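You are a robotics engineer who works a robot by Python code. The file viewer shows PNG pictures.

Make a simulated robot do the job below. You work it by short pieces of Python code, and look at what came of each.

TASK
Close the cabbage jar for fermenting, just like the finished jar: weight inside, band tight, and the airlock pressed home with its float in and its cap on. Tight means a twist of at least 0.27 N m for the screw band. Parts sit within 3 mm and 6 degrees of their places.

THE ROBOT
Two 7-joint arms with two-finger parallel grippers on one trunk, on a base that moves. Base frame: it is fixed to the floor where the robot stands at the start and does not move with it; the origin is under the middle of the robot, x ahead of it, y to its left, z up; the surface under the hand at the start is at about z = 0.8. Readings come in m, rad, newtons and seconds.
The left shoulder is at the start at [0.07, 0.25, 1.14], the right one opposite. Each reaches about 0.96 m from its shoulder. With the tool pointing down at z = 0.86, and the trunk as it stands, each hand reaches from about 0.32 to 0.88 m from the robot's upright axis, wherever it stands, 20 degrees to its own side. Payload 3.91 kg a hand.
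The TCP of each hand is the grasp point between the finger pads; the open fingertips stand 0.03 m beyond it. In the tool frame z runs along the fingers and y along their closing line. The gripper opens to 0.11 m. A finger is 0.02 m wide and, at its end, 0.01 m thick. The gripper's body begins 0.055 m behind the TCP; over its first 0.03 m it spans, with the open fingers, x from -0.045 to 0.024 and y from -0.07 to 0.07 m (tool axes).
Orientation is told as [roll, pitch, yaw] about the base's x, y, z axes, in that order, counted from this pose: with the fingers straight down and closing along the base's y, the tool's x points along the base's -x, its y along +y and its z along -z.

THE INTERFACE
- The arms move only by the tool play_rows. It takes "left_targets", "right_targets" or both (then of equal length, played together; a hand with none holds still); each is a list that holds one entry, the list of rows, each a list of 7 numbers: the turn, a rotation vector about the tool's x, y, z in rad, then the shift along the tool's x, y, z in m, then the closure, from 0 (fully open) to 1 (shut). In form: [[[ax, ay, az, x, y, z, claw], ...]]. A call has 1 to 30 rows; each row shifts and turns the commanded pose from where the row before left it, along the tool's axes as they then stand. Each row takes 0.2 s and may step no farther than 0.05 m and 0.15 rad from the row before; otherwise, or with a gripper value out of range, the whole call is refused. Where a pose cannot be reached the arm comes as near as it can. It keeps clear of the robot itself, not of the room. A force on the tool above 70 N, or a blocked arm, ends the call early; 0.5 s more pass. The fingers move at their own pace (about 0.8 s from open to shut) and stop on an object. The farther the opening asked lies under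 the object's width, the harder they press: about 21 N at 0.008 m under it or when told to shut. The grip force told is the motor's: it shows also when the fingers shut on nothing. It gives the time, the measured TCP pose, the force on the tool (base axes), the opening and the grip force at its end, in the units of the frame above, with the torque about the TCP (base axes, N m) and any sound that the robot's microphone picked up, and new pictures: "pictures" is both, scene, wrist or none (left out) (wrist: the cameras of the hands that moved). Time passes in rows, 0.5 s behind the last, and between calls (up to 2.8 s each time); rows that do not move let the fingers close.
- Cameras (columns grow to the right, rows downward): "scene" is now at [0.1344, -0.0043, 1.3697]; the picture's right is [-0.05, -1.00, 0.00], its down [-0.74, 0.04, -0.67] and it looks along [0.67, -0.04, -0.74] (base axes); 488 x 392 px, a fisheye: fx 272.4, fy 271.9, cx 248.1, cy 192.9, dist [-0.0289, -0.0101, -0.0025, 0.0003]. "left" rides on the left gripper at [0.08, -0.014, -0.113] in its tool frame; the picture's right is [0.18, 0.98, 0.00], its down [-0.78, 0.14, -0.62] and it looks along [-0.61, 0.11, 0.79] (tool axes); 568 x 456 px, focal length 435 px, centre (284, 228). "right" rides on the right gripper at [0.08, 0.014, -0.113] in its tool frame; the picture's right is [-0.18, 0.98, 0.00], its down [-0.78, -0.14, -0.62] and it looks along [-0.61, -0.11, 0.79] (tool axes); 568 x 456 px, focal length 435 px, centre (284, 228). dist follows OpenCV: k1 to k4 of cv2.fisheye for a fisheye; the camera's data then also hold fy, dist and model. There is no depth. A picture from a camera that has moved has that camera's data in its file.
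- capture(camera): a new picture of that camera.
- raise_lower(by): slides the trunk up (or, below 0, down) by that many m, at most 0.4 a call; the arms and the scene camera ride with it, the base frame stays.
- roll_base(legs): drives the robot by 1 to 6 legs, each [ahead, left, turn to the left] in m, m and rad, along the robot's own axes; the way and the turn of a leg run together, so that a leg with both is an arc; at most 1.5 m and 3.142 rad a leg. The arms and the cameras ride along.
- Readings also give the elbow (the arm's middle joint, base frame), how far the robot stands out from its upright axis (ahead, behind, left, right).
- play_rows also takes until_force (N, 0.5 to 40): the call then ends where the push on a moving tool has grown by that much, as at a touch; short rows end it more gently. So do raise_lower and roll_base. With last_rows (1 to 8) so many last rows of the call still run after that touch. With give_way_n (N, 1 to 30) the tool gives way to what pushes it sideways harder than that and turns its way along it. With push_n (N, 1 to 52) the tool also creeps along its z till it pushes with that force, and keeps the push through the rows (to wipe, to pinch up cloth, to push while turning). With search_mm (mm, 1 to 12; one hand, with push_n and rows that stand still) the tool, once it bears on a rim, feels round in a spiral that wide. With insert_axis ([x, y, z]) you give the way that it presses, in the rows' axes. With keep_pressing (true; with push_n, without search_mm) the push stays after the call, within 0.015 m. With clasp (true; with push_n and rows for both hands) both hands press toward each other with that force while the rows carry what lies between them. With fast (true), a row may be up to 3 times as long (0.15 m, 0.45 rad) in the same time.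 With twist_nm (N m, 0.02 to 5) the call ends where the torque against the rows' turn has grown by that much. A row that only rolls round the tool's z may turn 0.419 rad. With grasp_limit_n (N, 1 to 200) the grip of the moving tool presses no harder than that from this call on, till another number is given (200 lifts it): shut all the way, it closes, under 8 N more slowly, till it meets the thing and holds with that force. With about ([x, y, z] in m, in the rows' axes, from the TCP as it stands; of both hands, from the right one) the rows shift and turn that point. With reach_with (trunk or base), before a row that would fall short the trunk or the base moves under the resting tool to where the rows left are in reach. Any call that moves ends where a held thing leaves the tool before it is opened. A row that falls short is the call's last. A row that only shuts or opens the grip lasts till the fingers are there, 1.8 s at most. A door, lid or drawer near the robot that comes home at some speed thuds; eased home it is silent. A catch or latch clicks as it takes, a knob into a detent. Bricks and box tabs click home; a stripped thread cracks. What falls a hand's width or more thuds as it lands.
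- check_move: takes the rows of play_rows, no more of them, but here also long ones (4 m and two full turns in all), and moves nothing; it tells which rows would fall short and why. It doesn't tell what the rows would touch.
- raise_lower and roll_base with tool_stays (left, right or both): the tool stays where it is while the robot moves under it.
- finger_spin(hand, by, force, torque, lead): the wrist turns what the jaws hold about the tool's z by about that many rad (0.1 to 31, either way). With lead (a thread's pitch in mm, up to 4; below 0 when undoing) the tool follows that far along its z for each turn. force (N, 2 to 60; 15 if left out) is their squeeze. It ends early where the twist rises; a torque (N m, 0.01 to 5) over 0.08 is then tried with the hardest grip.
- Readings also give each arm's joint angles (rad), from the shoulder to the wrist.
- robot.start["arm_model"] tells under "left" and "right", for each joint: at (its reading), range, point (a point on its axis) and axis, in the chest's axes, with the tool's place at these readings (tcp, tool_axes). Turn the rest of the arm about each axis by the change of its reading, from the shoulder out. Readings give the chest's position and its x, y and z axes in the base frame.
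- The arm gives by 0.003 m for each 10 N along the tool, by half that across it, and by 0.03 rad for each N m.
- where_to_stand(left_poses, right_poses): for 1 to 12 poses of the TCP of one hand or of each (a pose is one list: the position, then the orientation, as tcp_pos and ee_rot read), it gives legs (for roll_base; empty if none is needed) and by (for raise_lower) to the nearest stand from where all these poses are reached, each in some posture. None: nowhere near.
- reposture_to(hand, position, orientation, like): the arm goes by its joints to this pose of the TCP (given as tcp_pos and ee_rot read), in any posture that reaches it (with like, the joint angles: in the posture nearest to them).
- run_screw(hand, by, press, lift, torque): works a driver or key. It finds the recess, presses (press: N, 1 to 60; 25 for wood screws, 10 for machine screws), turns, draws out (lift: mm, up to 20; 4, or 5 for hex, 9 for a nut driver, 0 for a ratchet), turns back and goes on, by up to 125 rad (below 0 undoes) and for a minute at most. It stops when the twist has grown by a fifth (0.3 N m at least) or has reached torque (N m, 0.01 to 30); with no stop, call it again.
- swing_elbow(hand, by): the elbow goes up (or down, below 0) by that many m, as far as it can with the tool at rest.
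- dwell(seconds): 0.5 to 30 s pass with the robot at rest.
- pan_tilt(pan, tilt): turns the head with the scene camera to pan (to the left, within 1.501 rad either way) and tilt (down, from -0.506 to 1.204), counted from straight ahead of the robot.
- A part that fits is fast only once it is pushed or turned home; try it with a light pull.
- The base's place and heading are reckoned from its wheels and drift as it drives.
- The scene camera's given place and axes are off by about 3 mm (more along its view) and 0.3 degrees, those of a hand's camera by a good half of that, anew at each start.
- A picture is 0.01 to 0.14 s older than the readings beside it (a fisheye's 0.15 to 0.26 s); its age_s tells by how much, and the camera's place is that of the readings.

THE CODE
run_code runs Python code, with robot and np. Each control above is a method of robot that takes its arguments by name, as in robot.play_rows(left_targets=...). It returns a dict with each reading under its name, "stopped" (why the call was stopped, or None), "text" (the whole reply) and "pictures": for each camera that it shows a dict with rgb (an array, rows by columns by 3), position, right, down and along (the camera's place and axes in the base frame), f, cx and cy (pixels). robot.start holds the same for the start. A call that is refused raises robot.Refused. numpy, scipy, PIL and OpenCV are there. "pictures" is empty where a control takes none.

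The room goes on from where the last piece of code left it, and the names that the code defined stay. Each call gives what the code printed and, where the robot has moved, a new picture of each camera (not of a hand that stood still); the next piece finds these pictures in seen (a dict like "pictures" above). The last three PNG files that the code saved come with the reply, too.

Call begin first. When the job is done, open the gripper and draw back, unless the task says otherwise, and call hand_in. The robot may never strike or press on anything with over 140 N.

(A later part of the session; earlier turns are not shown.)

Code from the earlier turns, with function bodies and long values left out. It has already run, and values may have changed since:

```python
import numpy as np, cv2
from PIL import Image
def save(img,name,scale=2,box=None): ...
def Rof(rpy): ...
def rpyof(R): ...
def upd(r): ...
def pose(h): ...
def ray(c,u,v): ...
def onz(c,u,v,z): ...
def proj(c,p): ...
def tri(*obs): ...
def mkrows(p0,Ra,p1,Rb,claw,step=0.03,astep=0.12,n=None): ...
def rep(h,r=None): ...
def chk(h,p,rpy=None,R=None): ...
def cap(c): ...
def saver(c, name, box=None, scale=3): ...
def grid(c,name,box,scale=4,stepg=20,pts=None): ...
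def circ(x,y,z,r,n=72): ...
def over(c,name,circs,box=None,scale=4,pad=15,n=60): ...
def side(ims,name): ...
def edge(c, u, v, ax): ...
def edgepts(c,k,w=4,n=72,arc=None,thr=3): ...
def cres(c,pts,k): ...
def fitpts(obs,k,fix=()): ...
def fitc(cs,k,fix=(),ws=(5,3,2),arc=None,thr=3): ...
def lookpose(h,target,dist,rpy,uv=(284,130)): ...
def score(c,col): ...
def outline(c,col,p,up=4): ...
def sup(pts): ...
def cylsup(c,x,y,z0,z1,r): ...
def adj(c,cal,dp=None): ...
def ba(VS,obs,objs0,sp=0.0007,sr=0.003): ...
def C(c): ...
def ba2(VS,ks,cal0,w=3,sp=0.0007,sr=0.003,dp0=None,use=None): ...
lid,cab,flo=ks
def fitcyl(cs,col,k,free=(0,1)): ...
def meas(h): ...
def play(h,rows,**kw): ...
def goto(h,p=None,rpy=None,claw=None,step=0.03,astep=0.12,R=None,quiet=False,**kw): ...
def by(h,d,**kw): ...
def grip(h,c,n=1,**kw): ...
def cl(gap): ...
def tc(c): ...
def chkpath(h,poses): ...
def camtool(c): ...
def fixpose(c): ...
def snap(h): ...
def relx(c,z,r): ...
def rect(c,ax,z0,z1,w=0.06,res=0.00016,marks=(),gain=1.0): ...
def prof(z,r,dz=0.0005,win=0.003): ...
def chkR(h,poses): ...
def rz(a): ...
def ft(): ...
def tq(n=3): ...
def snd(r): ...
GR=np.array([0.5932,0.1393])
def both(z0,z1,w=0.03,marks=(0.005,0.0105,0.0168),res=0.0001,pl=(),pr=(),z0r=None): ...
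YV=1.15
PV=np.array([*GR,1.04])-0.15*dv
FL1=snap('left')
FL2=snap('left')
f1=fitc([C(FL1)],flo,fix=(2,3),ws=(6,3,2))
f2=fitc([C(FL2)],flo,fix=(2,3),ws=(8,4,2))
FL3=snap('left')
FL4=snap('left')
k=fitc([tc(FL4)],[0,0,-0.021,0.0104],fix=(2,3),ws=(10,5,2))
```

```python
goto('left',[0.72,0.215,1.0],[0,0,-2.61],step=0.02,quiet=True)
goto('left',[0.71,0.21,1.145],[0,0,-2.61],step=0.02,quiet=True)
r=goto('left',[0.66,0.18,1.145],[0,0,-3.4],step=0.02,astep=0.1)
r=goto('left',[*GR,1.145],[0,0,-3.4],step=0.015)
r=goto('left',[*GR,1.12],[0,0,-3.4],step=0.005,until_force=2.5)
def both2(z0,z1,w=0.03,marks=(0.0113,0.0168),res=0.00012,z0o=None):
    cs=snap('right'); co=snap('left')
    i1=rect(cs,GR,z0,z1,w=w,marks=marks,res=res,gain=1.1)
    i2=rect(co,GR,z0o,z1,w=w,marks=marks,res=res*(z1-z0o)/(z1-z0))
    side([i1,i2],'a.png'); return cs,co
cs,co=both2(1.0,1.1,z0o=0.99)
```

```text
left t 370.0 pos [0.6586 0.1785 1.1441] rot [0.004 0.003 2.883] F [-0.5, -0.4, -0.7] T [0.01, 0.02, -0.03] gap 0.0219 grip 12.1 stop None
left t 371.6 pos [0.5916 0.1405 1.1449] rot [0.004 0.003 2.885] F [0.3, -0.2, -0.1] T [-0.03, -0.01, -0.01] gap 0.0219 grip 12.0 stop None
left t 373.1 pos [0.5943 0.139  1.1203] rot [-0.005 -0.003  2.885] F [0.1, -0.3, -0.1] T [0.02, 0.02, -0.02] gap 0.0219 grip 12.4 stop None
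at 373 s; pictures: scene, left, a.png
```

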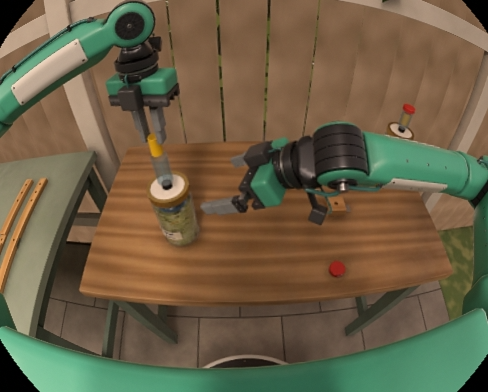

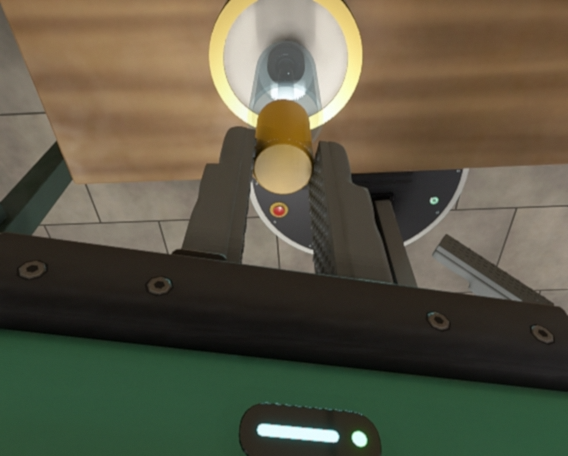

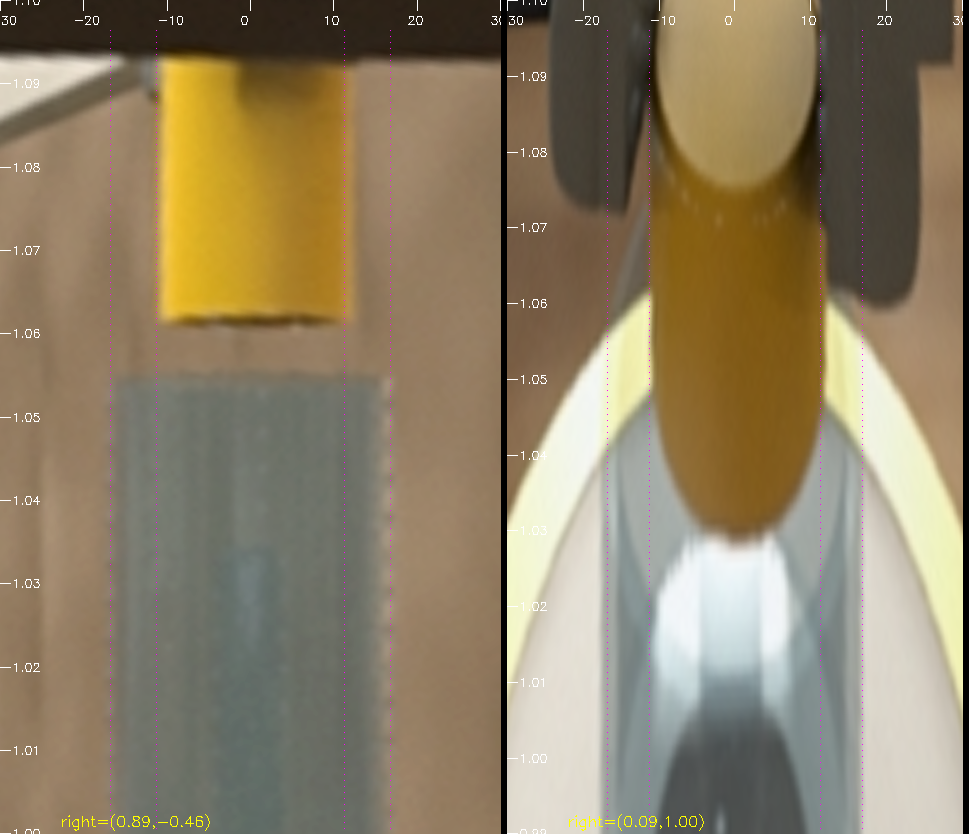

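```python
by('left',[-0.0011,-0.0009,0],quiet=True)
r=by('left',[0,0,-0.0335],step=0.0015,until_force=2)
cs,co=both2(0.98,1.09,z0o=0.97)
```

```text
left t 378.5 pos [0.5934 0.1371 1.0859] rot [-0.003 -0.003  2.885] F [0.4, 0.6, 0.0] T [-0.02, -0.05, 0.02] gap 0.0219 grip 12.9 stop None
at 379 s; pictures: scene, left, a.png
```

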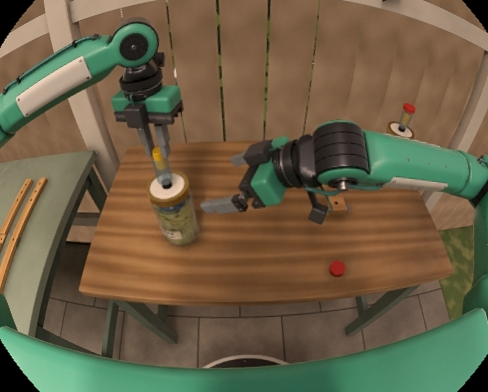

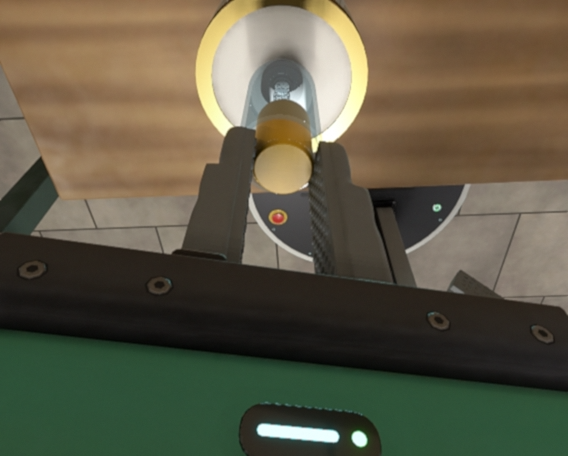

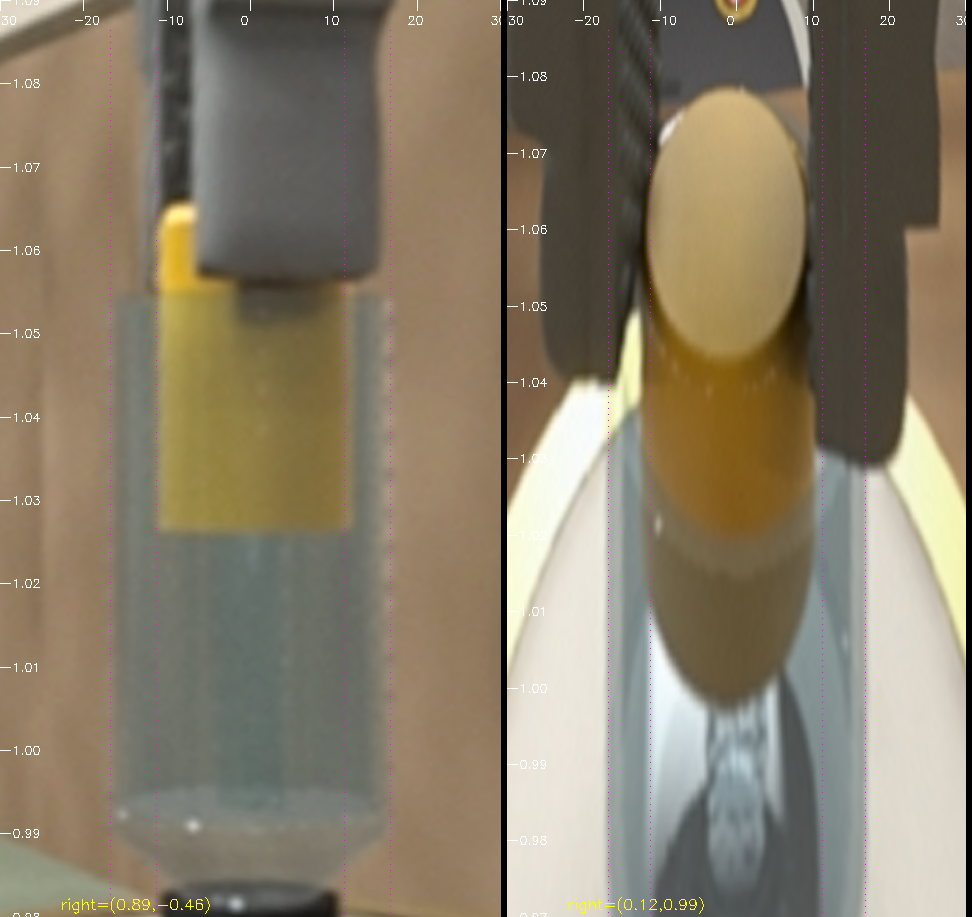

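```python
by('left',[0.0001,0.0009,0],quiet=True)
grip('left',cl(0.030),n=3)
r=by('left',[0,0,0.04],step=0.008,until_force=3)
cs,co=both2(0.97,1.08,z0o=0.97)
```

```text
left t 379.9 pos [0.5934 0.1396 1.0848] rot [-0.003 -0.003  2.885] F [0.1, 0.4, 0.8] T [-0.02, -0.01, -0.02] gap 0.03 grip 0.2 stop None
   >> left_mean force: [0.19, -0.03, -0.12]
   >> right_mean force: [-0.3, 0.1, 0.06]
left t 381.9 pos [0.5937 0.139  1.1257] rot [-0.003 -0.003  2.885] F [-0.3, -0.8, 0.5] T [0.02, -0.01, 0.0] gap 0.03 grip 0.0 stop None
at 382 s; pictures: scene, left, a.png
```

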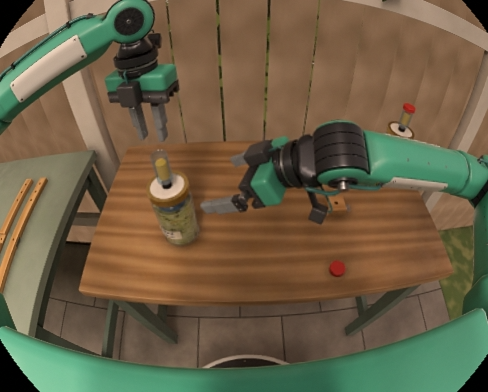

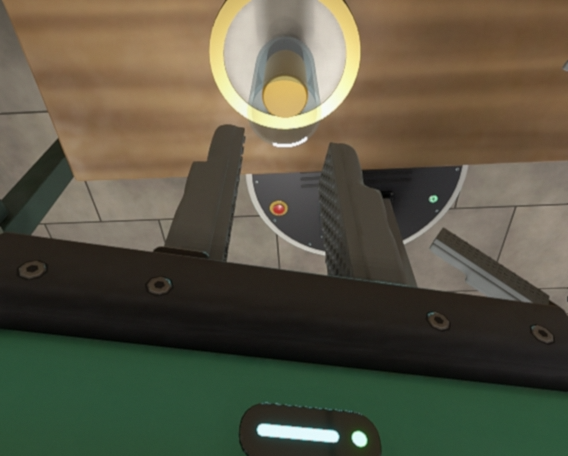

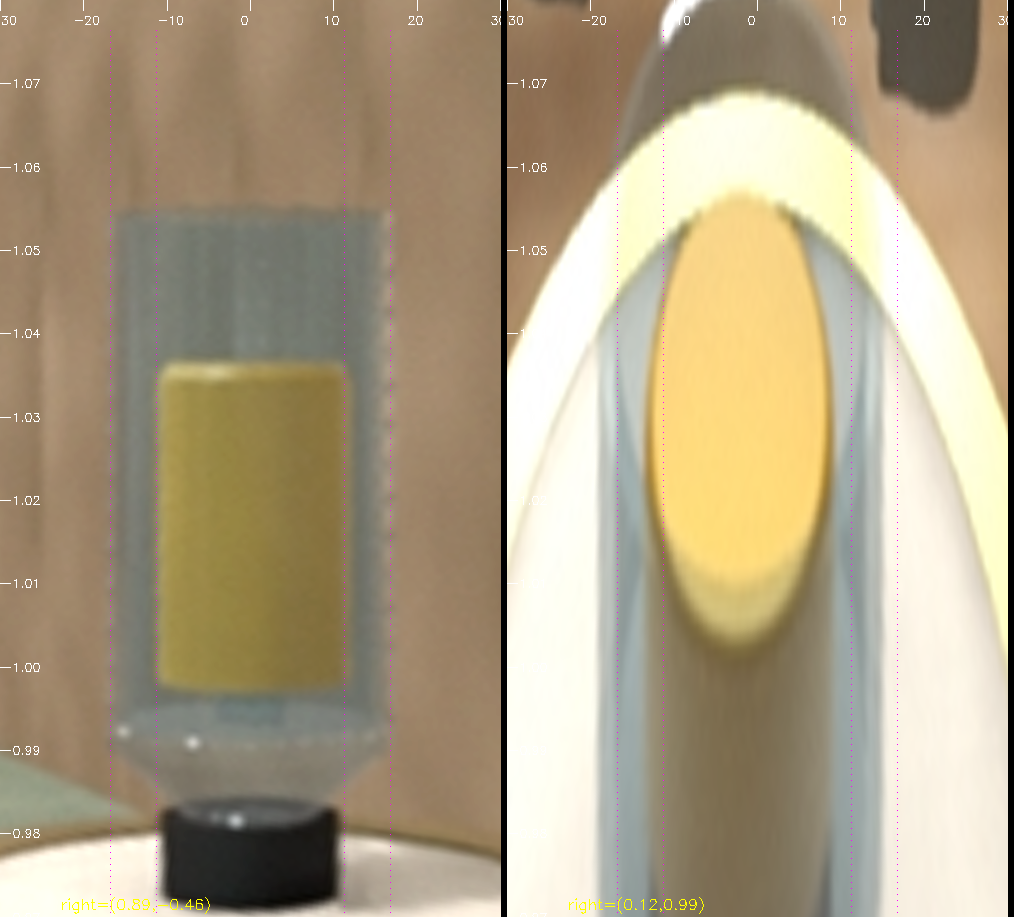

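```python
goto('left',[0.61,0.22,1.15],[0,0,-2.6],claw=0,step=0.02,astep=0.12,quiet=True,grasp_limit_n=200)
goto('left',[0.60,0.31,1.12],[0,0,-1.57],step=0.02,astep=0.12,quiet=True)
goto('left',[0.58,0.28,1.04],[0,-0.98,-1.57],step=0.02,astep=0.1)
goto('right',[0.53,-0.08,1.06],[0,-0.2,0.5],claw=cl(0.056),step=0.025,astep=0.1,quiet=True)
goto('right',[0.47,-0.21,0.98],[0,0,0],step=0.025,astep=0.1); K1=snap('right')
goto('right',[0.4645,-0.228,0.88],[0,0,0],step=0.02); K2=snap('right')
kc=[0.4645,-0.228,0.80,0.811,0.019]
for cs in([C(K2)],):
    kc1=fitcyl(cs,'red',kc,free=(0,1,4))
over(C(K2),'a.png',[(kc1[0],kc1[1],kc1[2],kc1[4]),(kc1[0],kc1[1],kc1[3],kc1[4])],scale=6,pad=25,n=24)
```

```text
left t 389.3 pos [0.5787 0.2802 1.0399] rot [-0.002 -0.981 -1.569] F [-0.6, 0.1, -0.6] T [0.0, -0.02, 0.01] gap 0.1099 grip 0.0 stop None
right t 394.0 pos [ 0.467  -0.2119  0.9797] rot [ 0.     0.003 -0.001] F [0.7, 0.1, -0.3] T [0.05, 0.0, -0.01] gap 0.0566 grip 0.0 stop None
right t 395.6 pos [ 0.4668 -0.2261  0.8801] rot [0.    0.005 0.001] F [0.0, 0.5, 0.2] T [0.03, 0.01, 0.0] gap 0.0566 grip 0.1 stop None
cyl [ 0.4624 -0.2278  0.8     0.811   0.019 ] 0.1276224165143418 1
at 396 s; pictures: scene, right, left, a.png
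```

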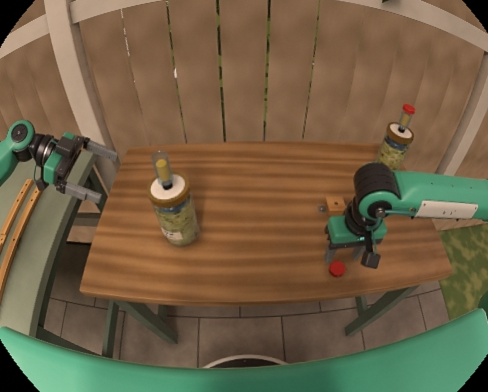

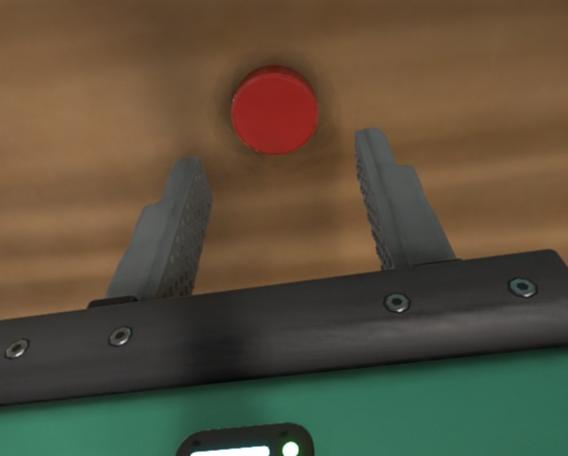

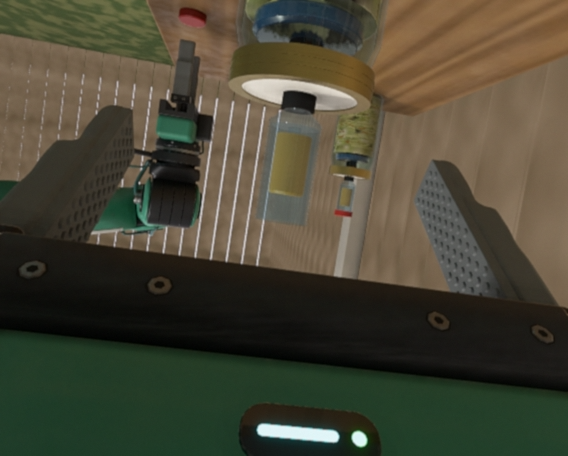

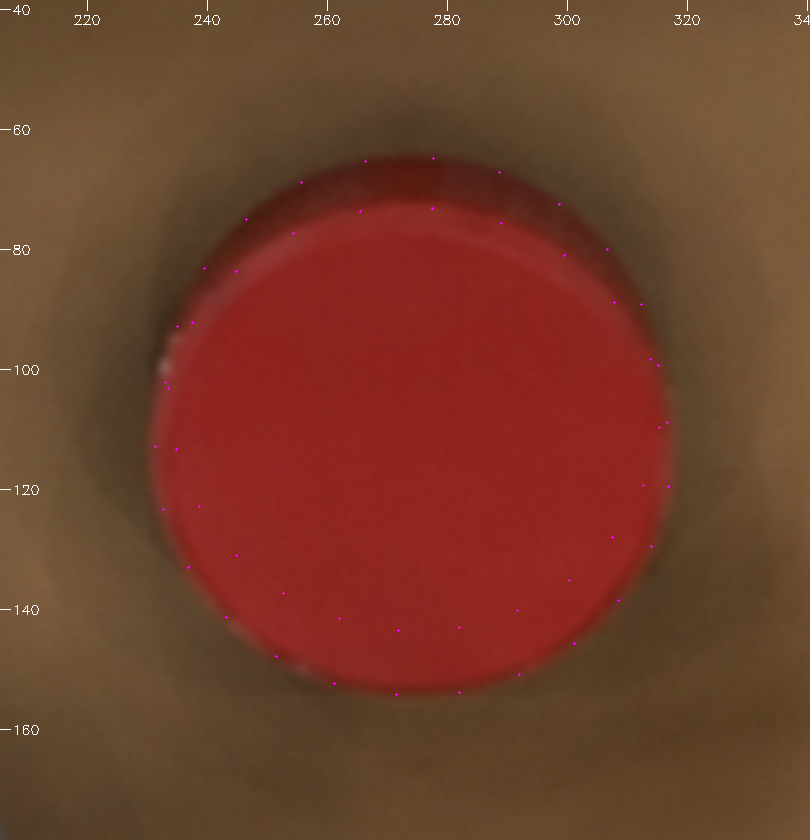

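```python
goto('right',[0.4625,-0.228,0.843],[0,0,0],claw=cl(0.05),step=0.008,until_force=3)
r=goto('right',[0.4625,-0.228,0.824],[0,0,0],step=0.0012,until_force=3)
K3=snap('right')
kk=fitcyl([tc(K3)],'red',[0,0,-0.030,-0.019,0.019],free=(0,1,4))
over(tc(K3),'a.png',[(kk[0],kk[1],kk[2],kk[4]),(kk[0],kk[1],kk[3],kk[4])],scale=5,pad=45,n=24)
```

```text
right t 397.6 pos [ 0.4643 -0.229   0.8423] rot [-0.002 -0.003  0.001] F [0.3, 0.2, 0.6] T [0.02, -0.02, 0.0] gap 0.0505 grip 0.1 stop None
right t 400.8 pos [ 0.4632 -0.227   0.8305] rot [ 0.    -0.003  0.001] F [0.2, -0.2, 1.5] T [0.05, 0.01, -0.03] gap 0.0505 grip 0.1 stop stopped in row 13 (right hand): the force on the tool changed by as much as was asked; the commanded pose now lies on the row's line, as far along as the tool got
cyl [-0.0003 -0.0016 -0.03   -0.019   0.0191] 0.13476338259458487 1
at 401 s; pictures: scene, right, a.png
```

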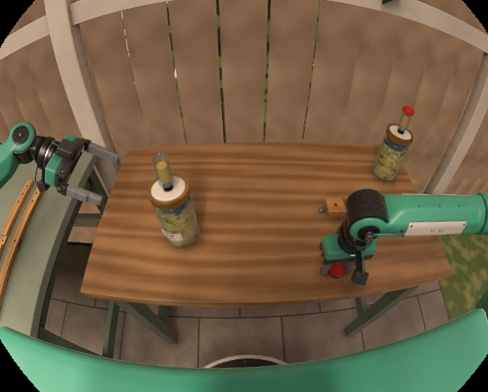

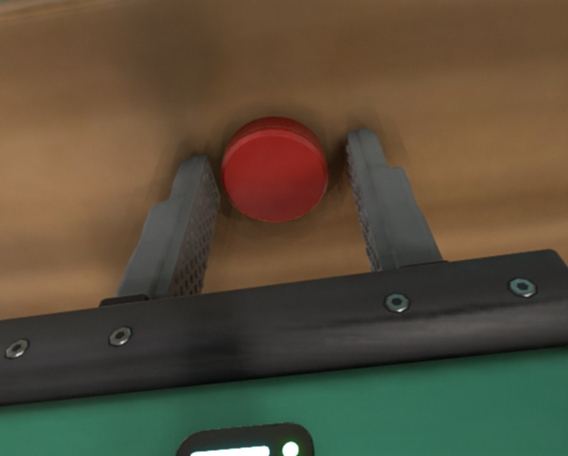

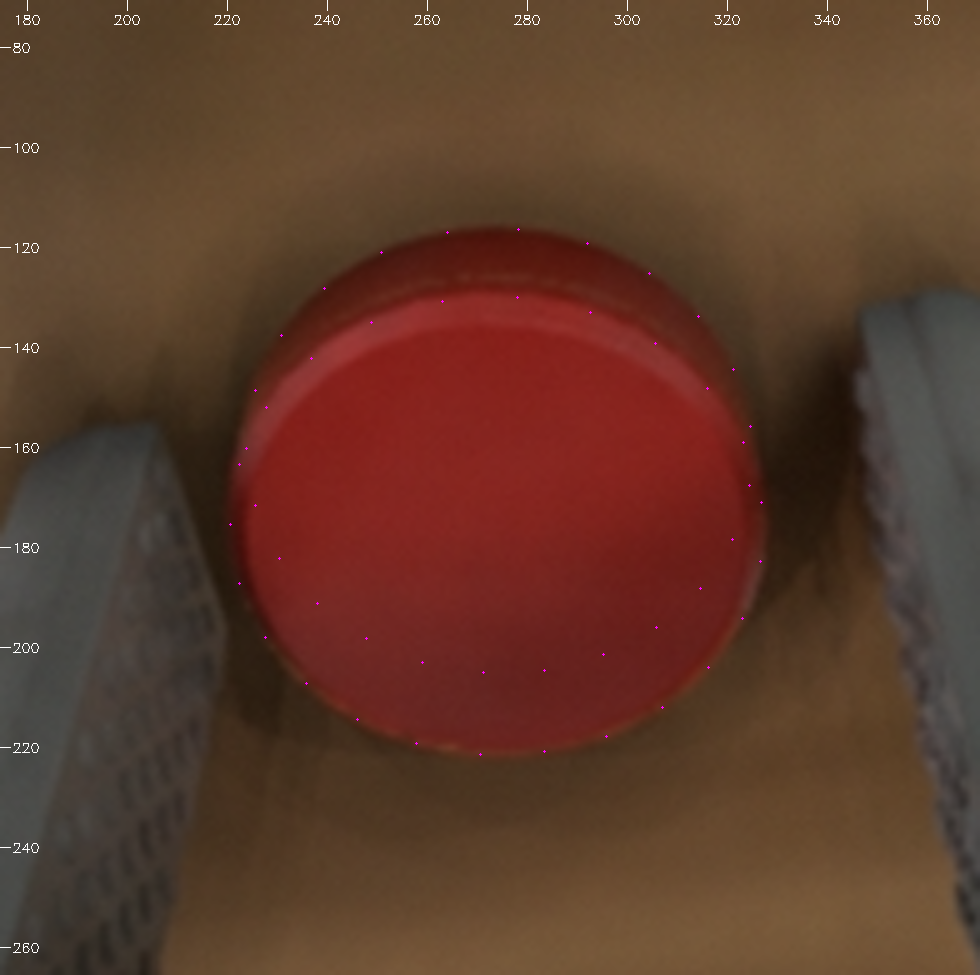

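```python
by('right',[-0.0003,-0.0017,0.001],quiet=True)
grip('right',cl(0.043))
grip('right',1.0,n=2)
by('right',[0,0,0.02],step=0.005)
K4=snap('right'); kk=fitcyl([tc(K4)],'red',[0,0,-0.031,-0.020,0.019],free=(0,1,4))
goto('right',[0.48,-0.2,0.98],[0,0,0],step=0.025,quiet=True)
goto('right',[0.55,-0.04,1.12],[0,0,0],step=0.025,quiet=True)
goto('right',[*GR,1.12],[0,0,0],step=0.02,quiet=True)
goto('right',[GR[0]+0.0005,GR[1],1.093],[0,0,0],step=0.005,until_force=2.5)
cr,cL=both(1.02,1.09,marks=(0.0168,0.019),pl=[(1.045,0.0168),(1.066,0.019),(1.069,0.019)],z0r=0.99,pr=[(1.0,0.0175),(1.01,0.0175),(1.06,0.0195),(1.07,0.0195)])
kk=fitcyl([tc(cr)],'red',[0,0,-0.031,-0.020,0.019],free=(0,1,4))
```

```text
right t 401.9 pos [ 0.463  -0.2286  0.8311] rot [-0.002 -0.002  0.001] F [-0.8, -0.7, -0.8] T [0.0, -0.02, -0.02] gap 0.0435 grip 0.2 stop None
   >> left_mean force: [-0.06, 0.12, 0.18]
   >> right_mean force: [0.07, -0.08, 0.03]
right t 403.3 pos [ 0.4632 -0.229   0.8311] rot [-0.001  0.     0.   ] F [-0.4, -0.3, 2.1] T [-0.04, 0.02, -0.02] gap 0.038 grip 20.6 stop None
   >> left_mean force: [0.04, -0.02, 0.16]
   >> right_mean force: [-0.25, -0.03, 1.07]
right t 404.6 pos [ 0.4644 -0.2288  0.8516] rot [-0.001 -0.002  0.   ] F [-0.7, -0.1, -0.2] T [-0.02, 0.02, 0.04] gap 0.038 grip 21.2 stop None
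cyl [ 0.0002  0.0003 -0.031  -0.02    0.0191] 0.17492298555018415 1
right t 413.6 pos [0.5934 0.1415 1.0924] rot [-0.001  0.     0.   ] F [0.7, 0.7, 0.1] T [0.01, -0.04, 0.01] gap 0.038 grip 20.9 stop None
L z 1.0450 mid 2.05 half 17.55
L z 1.0660 mid -0.25 half 20.35
L z 1.0690 mid -0.20 half 20.30
R z 1.0000 mid 0.14 half 17.14
R z 1.0100 mid 0.14 half 17.14
R z 1.0600 mid -0.86 half 20.14
R z 1.0700 mid -0.21 half 20.79
cyl [ 0.0002  0.0003 -0.031  -0.02    0.019 ] 0.12495820792460677 1
at 414 s; pictures: scene, right, a.png
```

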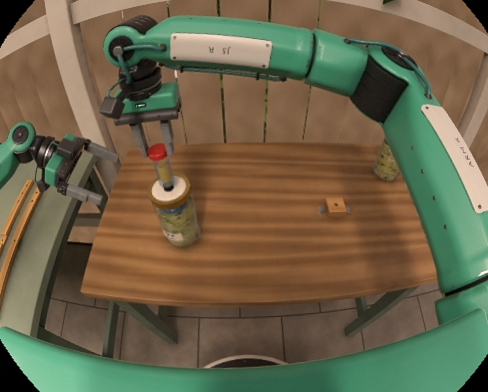

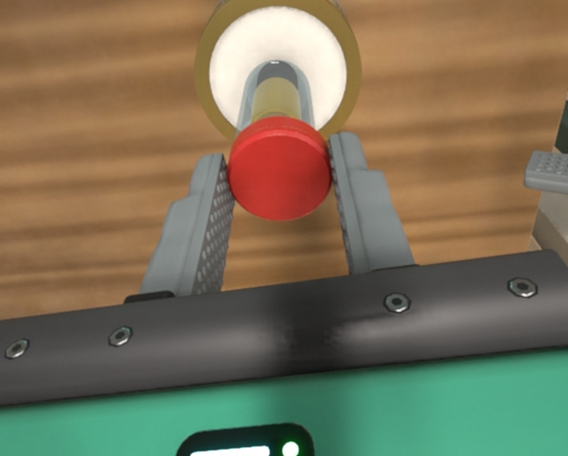

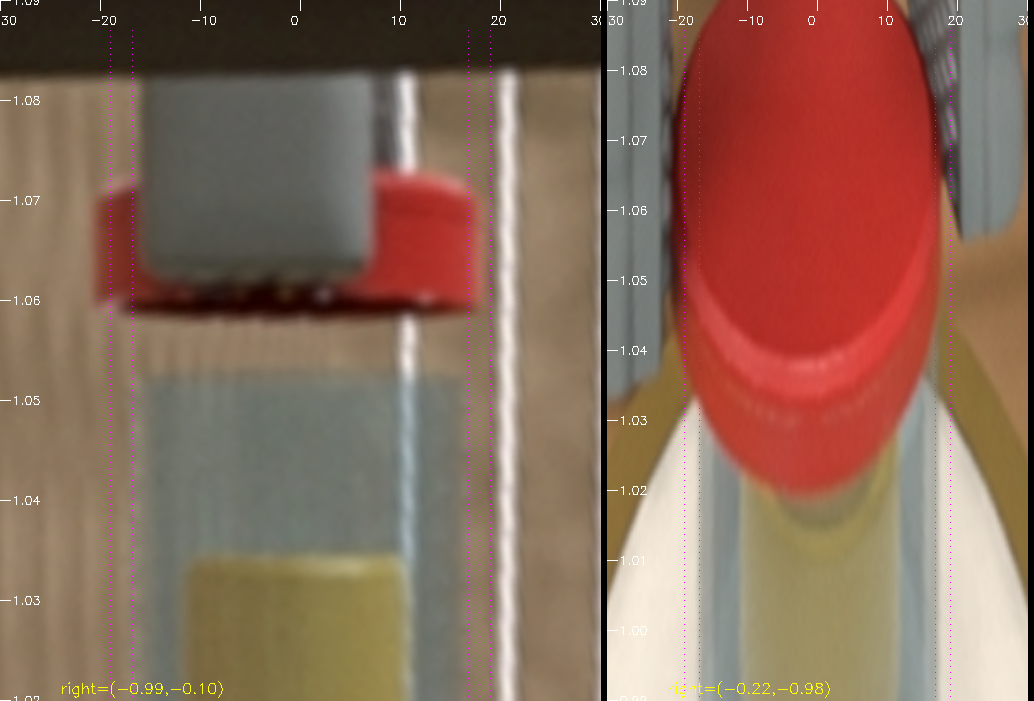

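```python
by('right',[-0.001,-0.0016,-0.005],step=0.002,until_force=2.5)
cr,cL=both(1.02,1.08,marks=(0.0168,0.019),res=0.00007,z0r=0.99,pr=[(1.0,0.0175),(1.01,0.0175)])
print(fitcyl([C(cr)],'red',[*GR,1.056,1.067,0.019],free=(0,1)))
```

```text
right t 414.5 pos [0.5943 0.1393 1.0869] rot [-0.002  0.     0.   ] F [0.0, -0.7, 0.6] T [0.01, 0.02, 0.0] gap 0.038 grip 21.4 stop None
R z 1.0000 mid 0.35 half 17.12
R z 1.0100 mid 0.29 half 17.17
cyl [0.5933 0.1393 1.056  1.067  0.019 ] 0.24582279947567898 1
[0.5933 0.1393 1.056  1.067  0.019 ]
at 415 s; pictures: scene, right, a.png
```

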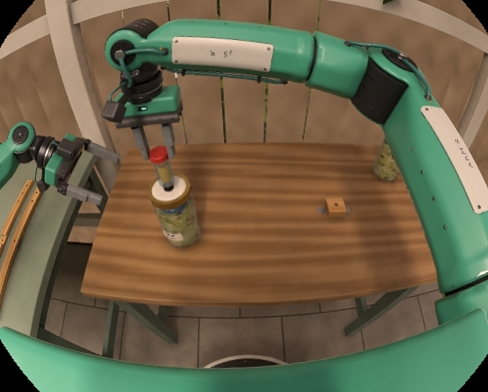

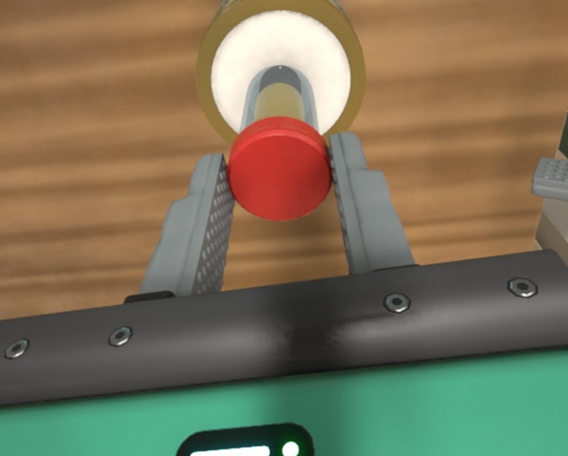

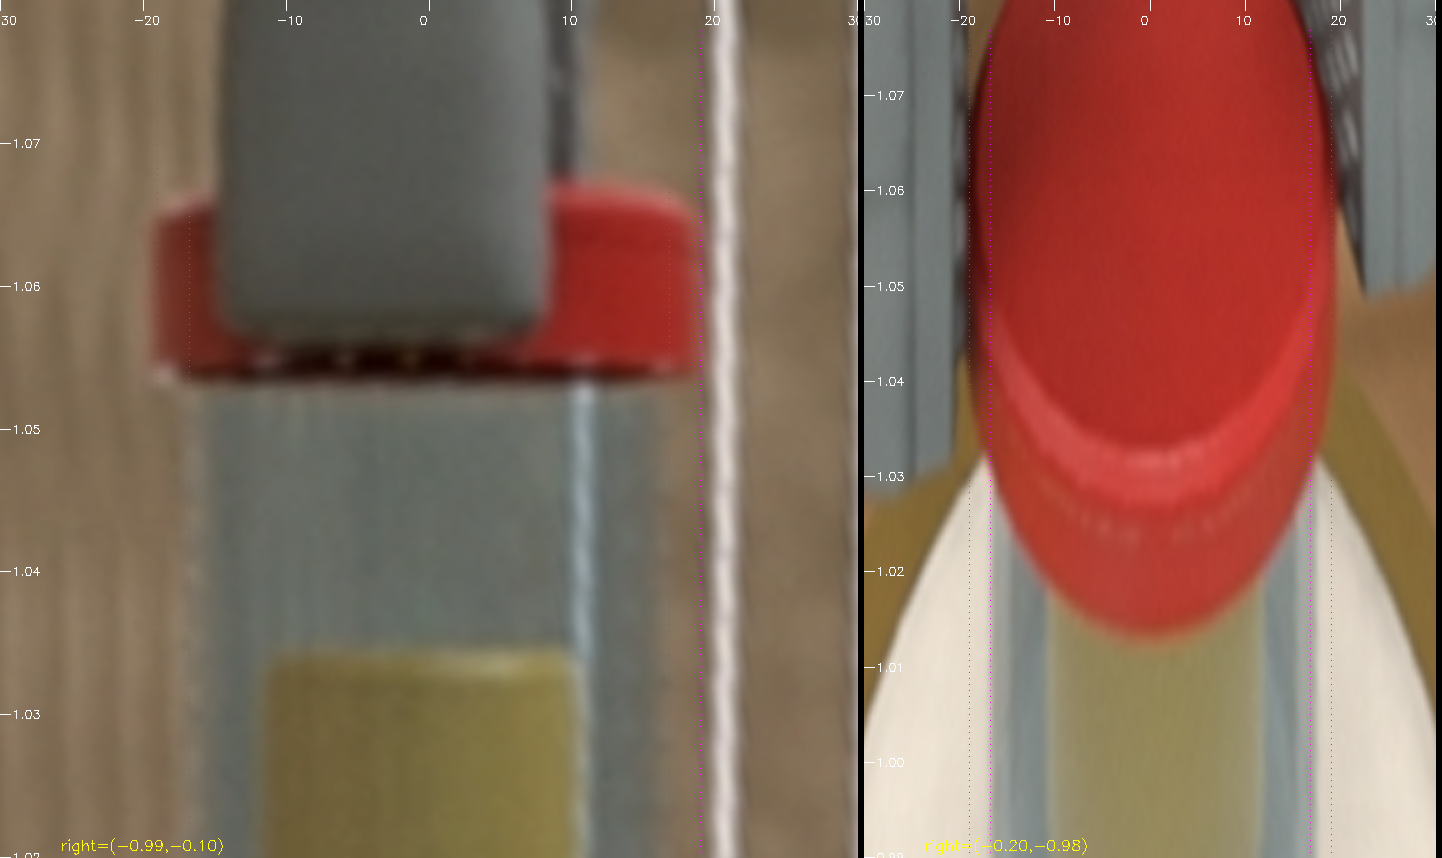

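```python
r=by('right',[0,-0.0001,-0.016],step=0.0007,until_force=10)
cr,cL=both(0.97,1.08,marks=(0.0168,0.019),res=0.00012,z0r=0.97)
kk=fitcyl([tc(cr)],'red',[0,0,-0.031,-0.020,0.019],free=(0,1,4))
```

```text
right t 419.4 pos [0.5945 0.1394 1.0765] rot [-0.001 -0.002  0.   ] F [0.4, -0.1, 2.0] T [0.02, 0.06, 0.0] gap 0.038 grip 21.3 stop stopped in row 22 (right hand): the force on the tool changed by as much as was asked; the commanded pose now lies on the row's line, as far along as the tool got
   >> heard: snap
cyl [ 0.0002  0.0002 -0.031  -0.02    0.019 ] 0.07045167481614101 1
at 419 s; pictures: scene, right, a.png
```

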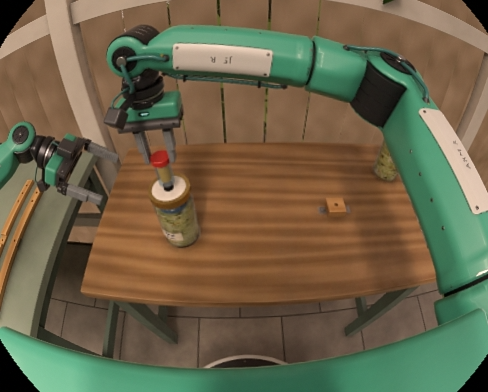

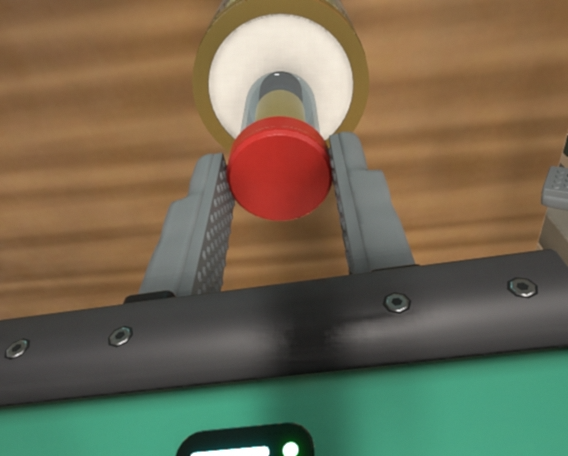

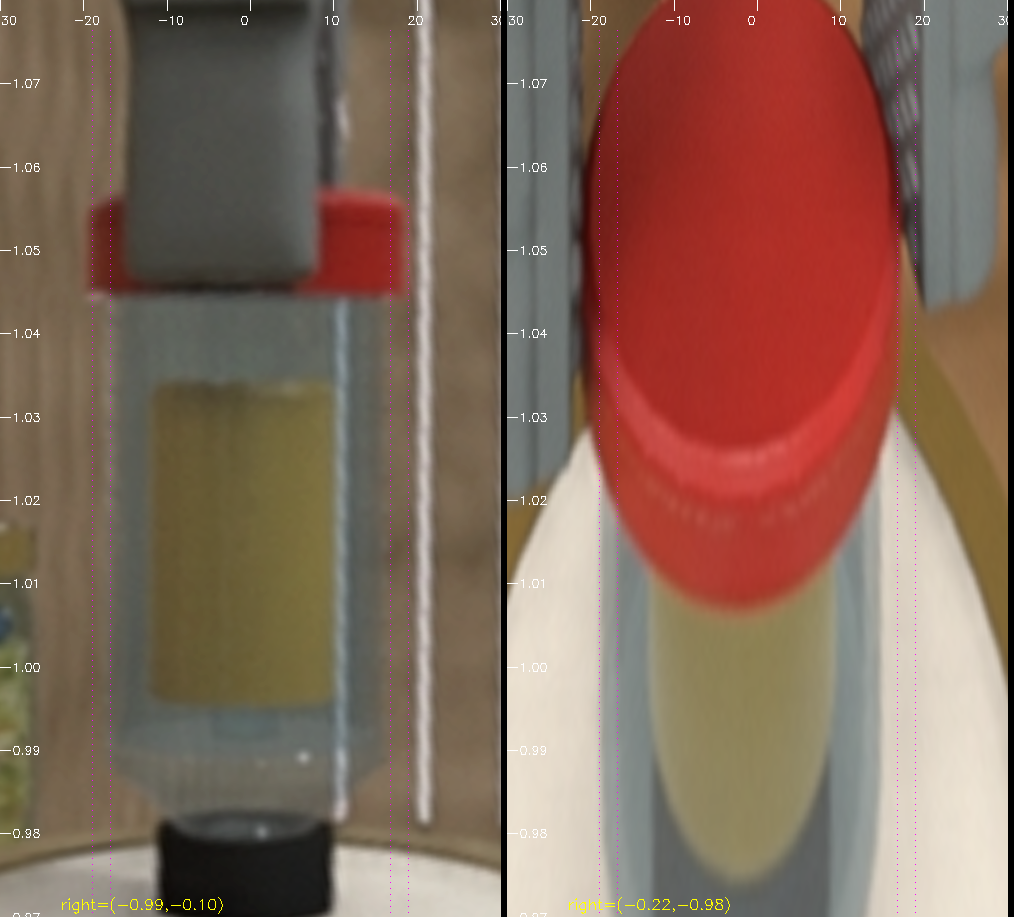

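```python
r=by('right',[0,0,-0.008],step=0.0005,until_force=14)
grip('right',cl(0.06))
by('right',[0,0,0.06],step=0.01)
goto('right',[0.58,-0.08,1.14],[0,0,0],claw=0,step=0.03,quiet=True)
E1=snap('left')
iA=rect(E1,GR,0.90,1.07,w=0.055,marks=(),res=0.00018,gain=1.1)
goto('right',[0.62,-0.40,1.10],[0,-0.5,-0.2],step=0.03,astep=0.1,quiet=True)
goto('right',[0.665,-0.48,1.04],[0,-0.98,-0.1],step=0.02,astep=0.1)
E2=snap('right')
fj=fitc([C(E2)],[0.795,-0.5,0.973,0.045],fix=(2,3),ws=(20,10,5,2))
iB=rect(E2,fj,0.90,1.07,w=0.055,marks=(),res=0.00018,gain=1.1)
side([iA,iB],'a.png')
```

```text
right t 423.2 pos [0.5945 0.1397 1.0764] rot [-0.001 -0.002  0.   ] F [1.3, -0.4, 0.7] T [0.04, -0.04, -0.02] gap 0.038 grip 20.8 stop stopped in row 16 (right hand): the force on the tool changed by as much as was asked; the commanded pose now lies on the row's line, as far along as the tool got
right t 423.7 pos [0.5947 0.1399 1.0765] rot [-0.002  0.     0.   ] F [-0.1, 0.0, -0.1] T [0.03, -0.03, -0.02] gap 0.06 grip 0.1 stop None
   >> left_mean force: [0.48, 0.1, 0.23]
   >> right_mean force: [-0.05, -0.21, -0.35]
right t 425.5 pos [0.5933 0.1396 1.1381] rot [-0.002  0.     0.002] F [0.3, -0.3, -0.1] T [0.03, -0.01, -0.03] gap 0.06 grip 0.1 stop None
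right t 432.5 pos [ 0.6631 -0.4784  1.0393] rot [ 0.005 -0.978 -0.105] F [-0.3, -0.1, 0.4] T [-0.01, 0.02, 0.01] gap 0.1102 grip 0.1 stop None
fit [ 0.8008 -0.4994  0.973   0.045 ] med px 0.89 [61]
at 432 s; pictures: scene, right, a.png
```

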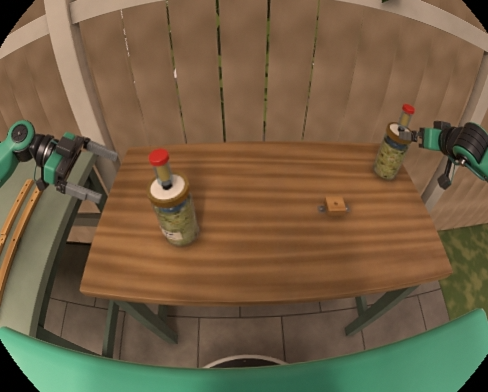

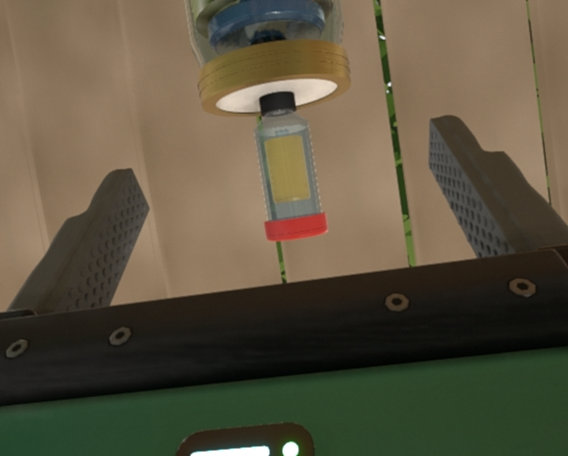

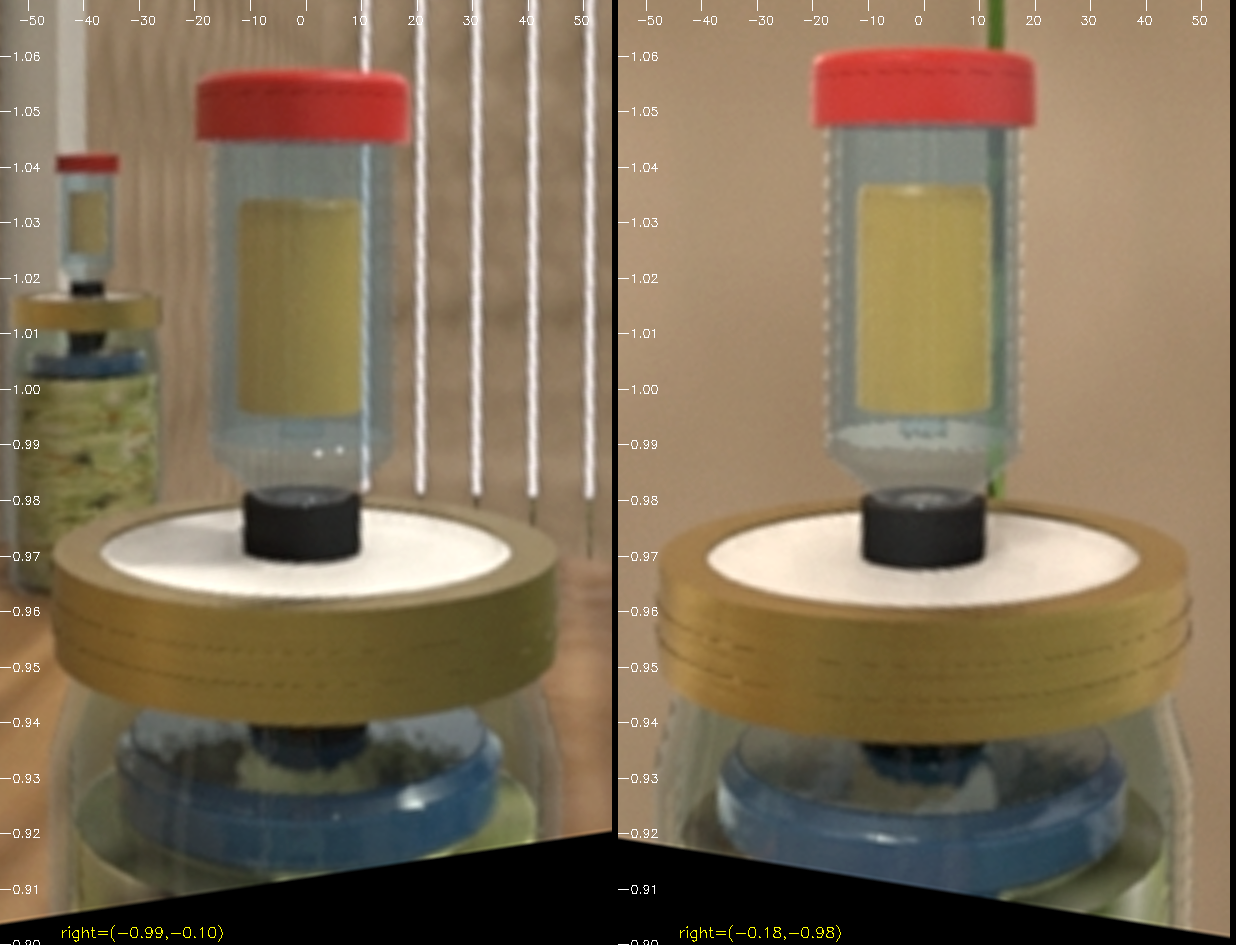

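```python
goto('right',[0.56,-0.35,1.08],[0,-0.6,0.0],step=0.03,astep=0.1,quiet=True)
goto('left',[0.52,0.36,1.12],[0,-0.4,-1.0],step=0.03,astep=0.1,quiet=True)
YV=0.7; dv=np.array([np.cos(YV),np.sin(YV),0]); PV=np.array([*GR,0.99])-0.17*dv
chkpath('right',[([0.5,-0.12,1.04],[0,-0.8,0.5]),(PV,[0,-1.05,YV])])
goto('right',[0.5,-0.12,1.04],[0,-0.8,0.5],step=0.03,astep=0.1,quiet=True)
goto('right',PV,[0,-1.05,YV],step=0.02,astep=0.1)
E3=snap('right')
i1=rect(E3,GR,0.88,1.07,w=0.06,marks=(),res=0.0002,gain=1.1)
for z,r_ in[(0.934,0.0345),(0.92,0.041),(0.964,0.045),(1.015,0.0113)]: print(prof(z,r_,dz=0.001))
Image.fromarray(i1).save('a.png')
goto('right',[0.48,-0.22,1.10],[0,0,0],step=0.03,astep=0.1)
goto('left',[0.48,0.33,1.14],[0,0,0],step=0.03,astep=0.1)
r=upd(robot.dwell(seconds=3)); print(snd(r))
```

```text
right hand would fall short: row 1, 2 (row 1: joint 4 at its end (1 is at the shoulder); short by 0.114 m and 0.244 rad; the last pose is in reach with the trunk moved by 0.05 m; with reach_with the robot looks for a place from which the rows are in reach)
right t 439.5 pos [ 0.531  -0.2255  1.0605] rot [ 0.018 -0.705  0.257] F [-0.4, -0.3, -0.2] T [-0.01, -0.01, 0.03] gap 0.1102 grip 0.1 stop None
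   >> right hand out of reach, approached as far as the arm can: row 1 (row 1: joint 4 at its end (1 is at the shoulder); short by 0.017 m and 0.035 rad)
z 0.9340 mid -2.90 half 34.50
z 0.9200 mid -2.80 half 41.00
z 0.9640 mid -2.80 half 45.00
z 1.0150 mid -2.90 half 11.30
right t 441.5 pos [ 0.4797 -0.2218  1.0973] rot [ 0.003  0.003 -0.003] F [-0.8, -0.3, -0.3] T [0.02, -0.02, 0.05] gap 0.1102 grip 0.0 stop None
left t 444.1 pos [0.4817 0.3292 1.1385] rot [-0.004  0.005  0.006] F [0.3, -0.3, -1.0] T [0.0, 0.03, -0.02] gap 0.1099 grip 0.1 stop None
[]
at 447 s; pictures: scene, right, left, a.png
```

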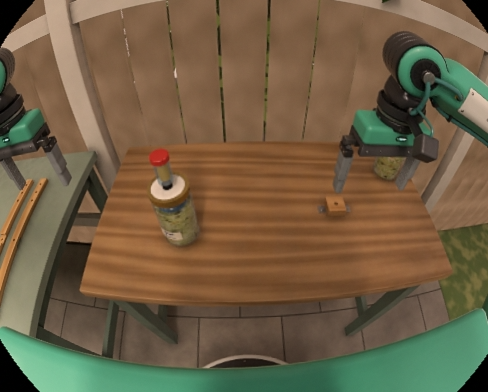

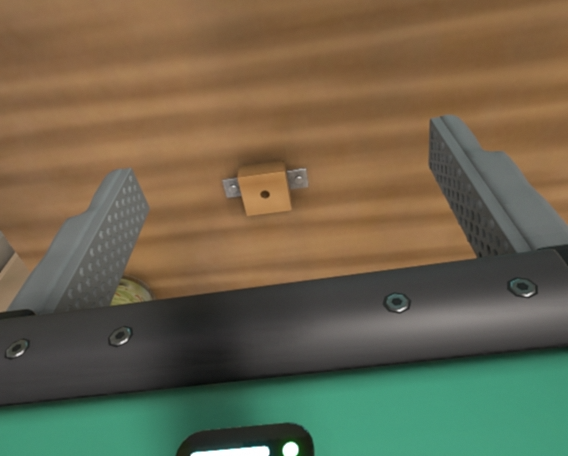

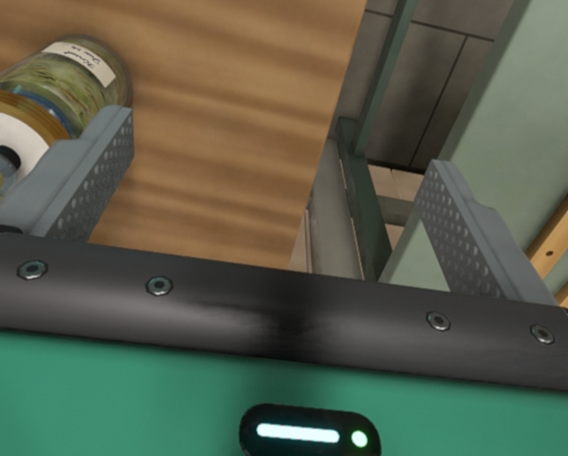

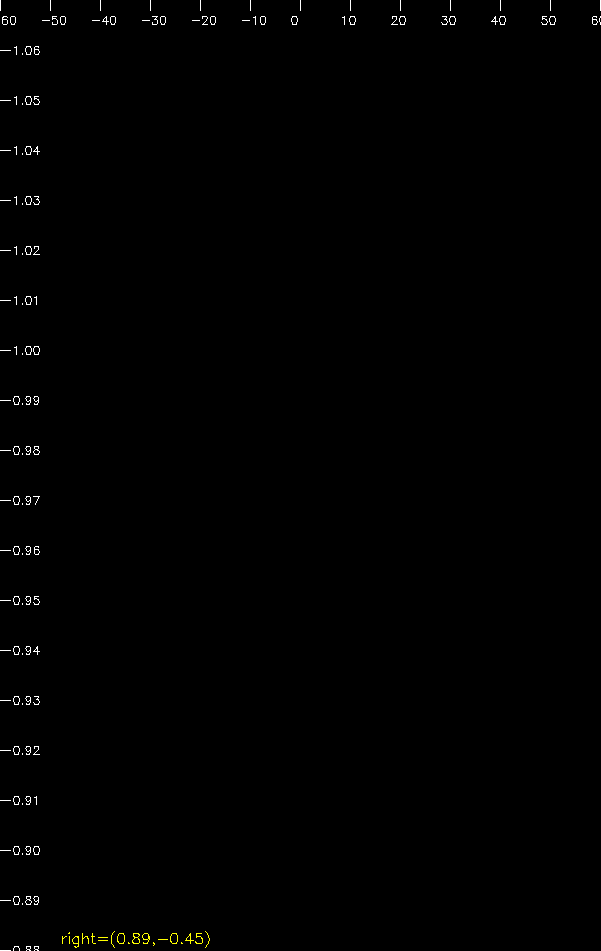

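```python
chkpath('left',[([0.47,0.15,1.10],[0,0,-0.2])])
r=goto('left',[0.47,0.15,1.10],[0,0,-0.2],step=0.02)
E4=snap('left')
i1=rect(E4,GR,0.84,1.07,w=0.06,marks=(0.035,0.042,0.046),res=0.00022,gain=1.1)
Image.fromarray(i1).save('a.png')
goto('left',[0.47,0.30,1.14],[0,0,0],step=0.03)
r=upd(robot.dwell(seconds=2)); print(snd(r))
```

```text
every row is in reach
left t 449.7 pos [0.469  0.1496 1.1011] rot [-0.001 -0.002 -0.195] F [-0.2, 0.4, -0.7] T [0.0, -0.01, -0.02] gap 0.1099 grip 0.0 stop None
left t 451.4 pos [0.4707 0.3012 1.1416] rot [0.    0.001 0.001] F [0.1, -0.7, 0.3] T [0.0, 0.0, -0.04] gap 0.1099 grip 0.0 stop None
[]
at 453 s; pictures: scene, left, a.png
```

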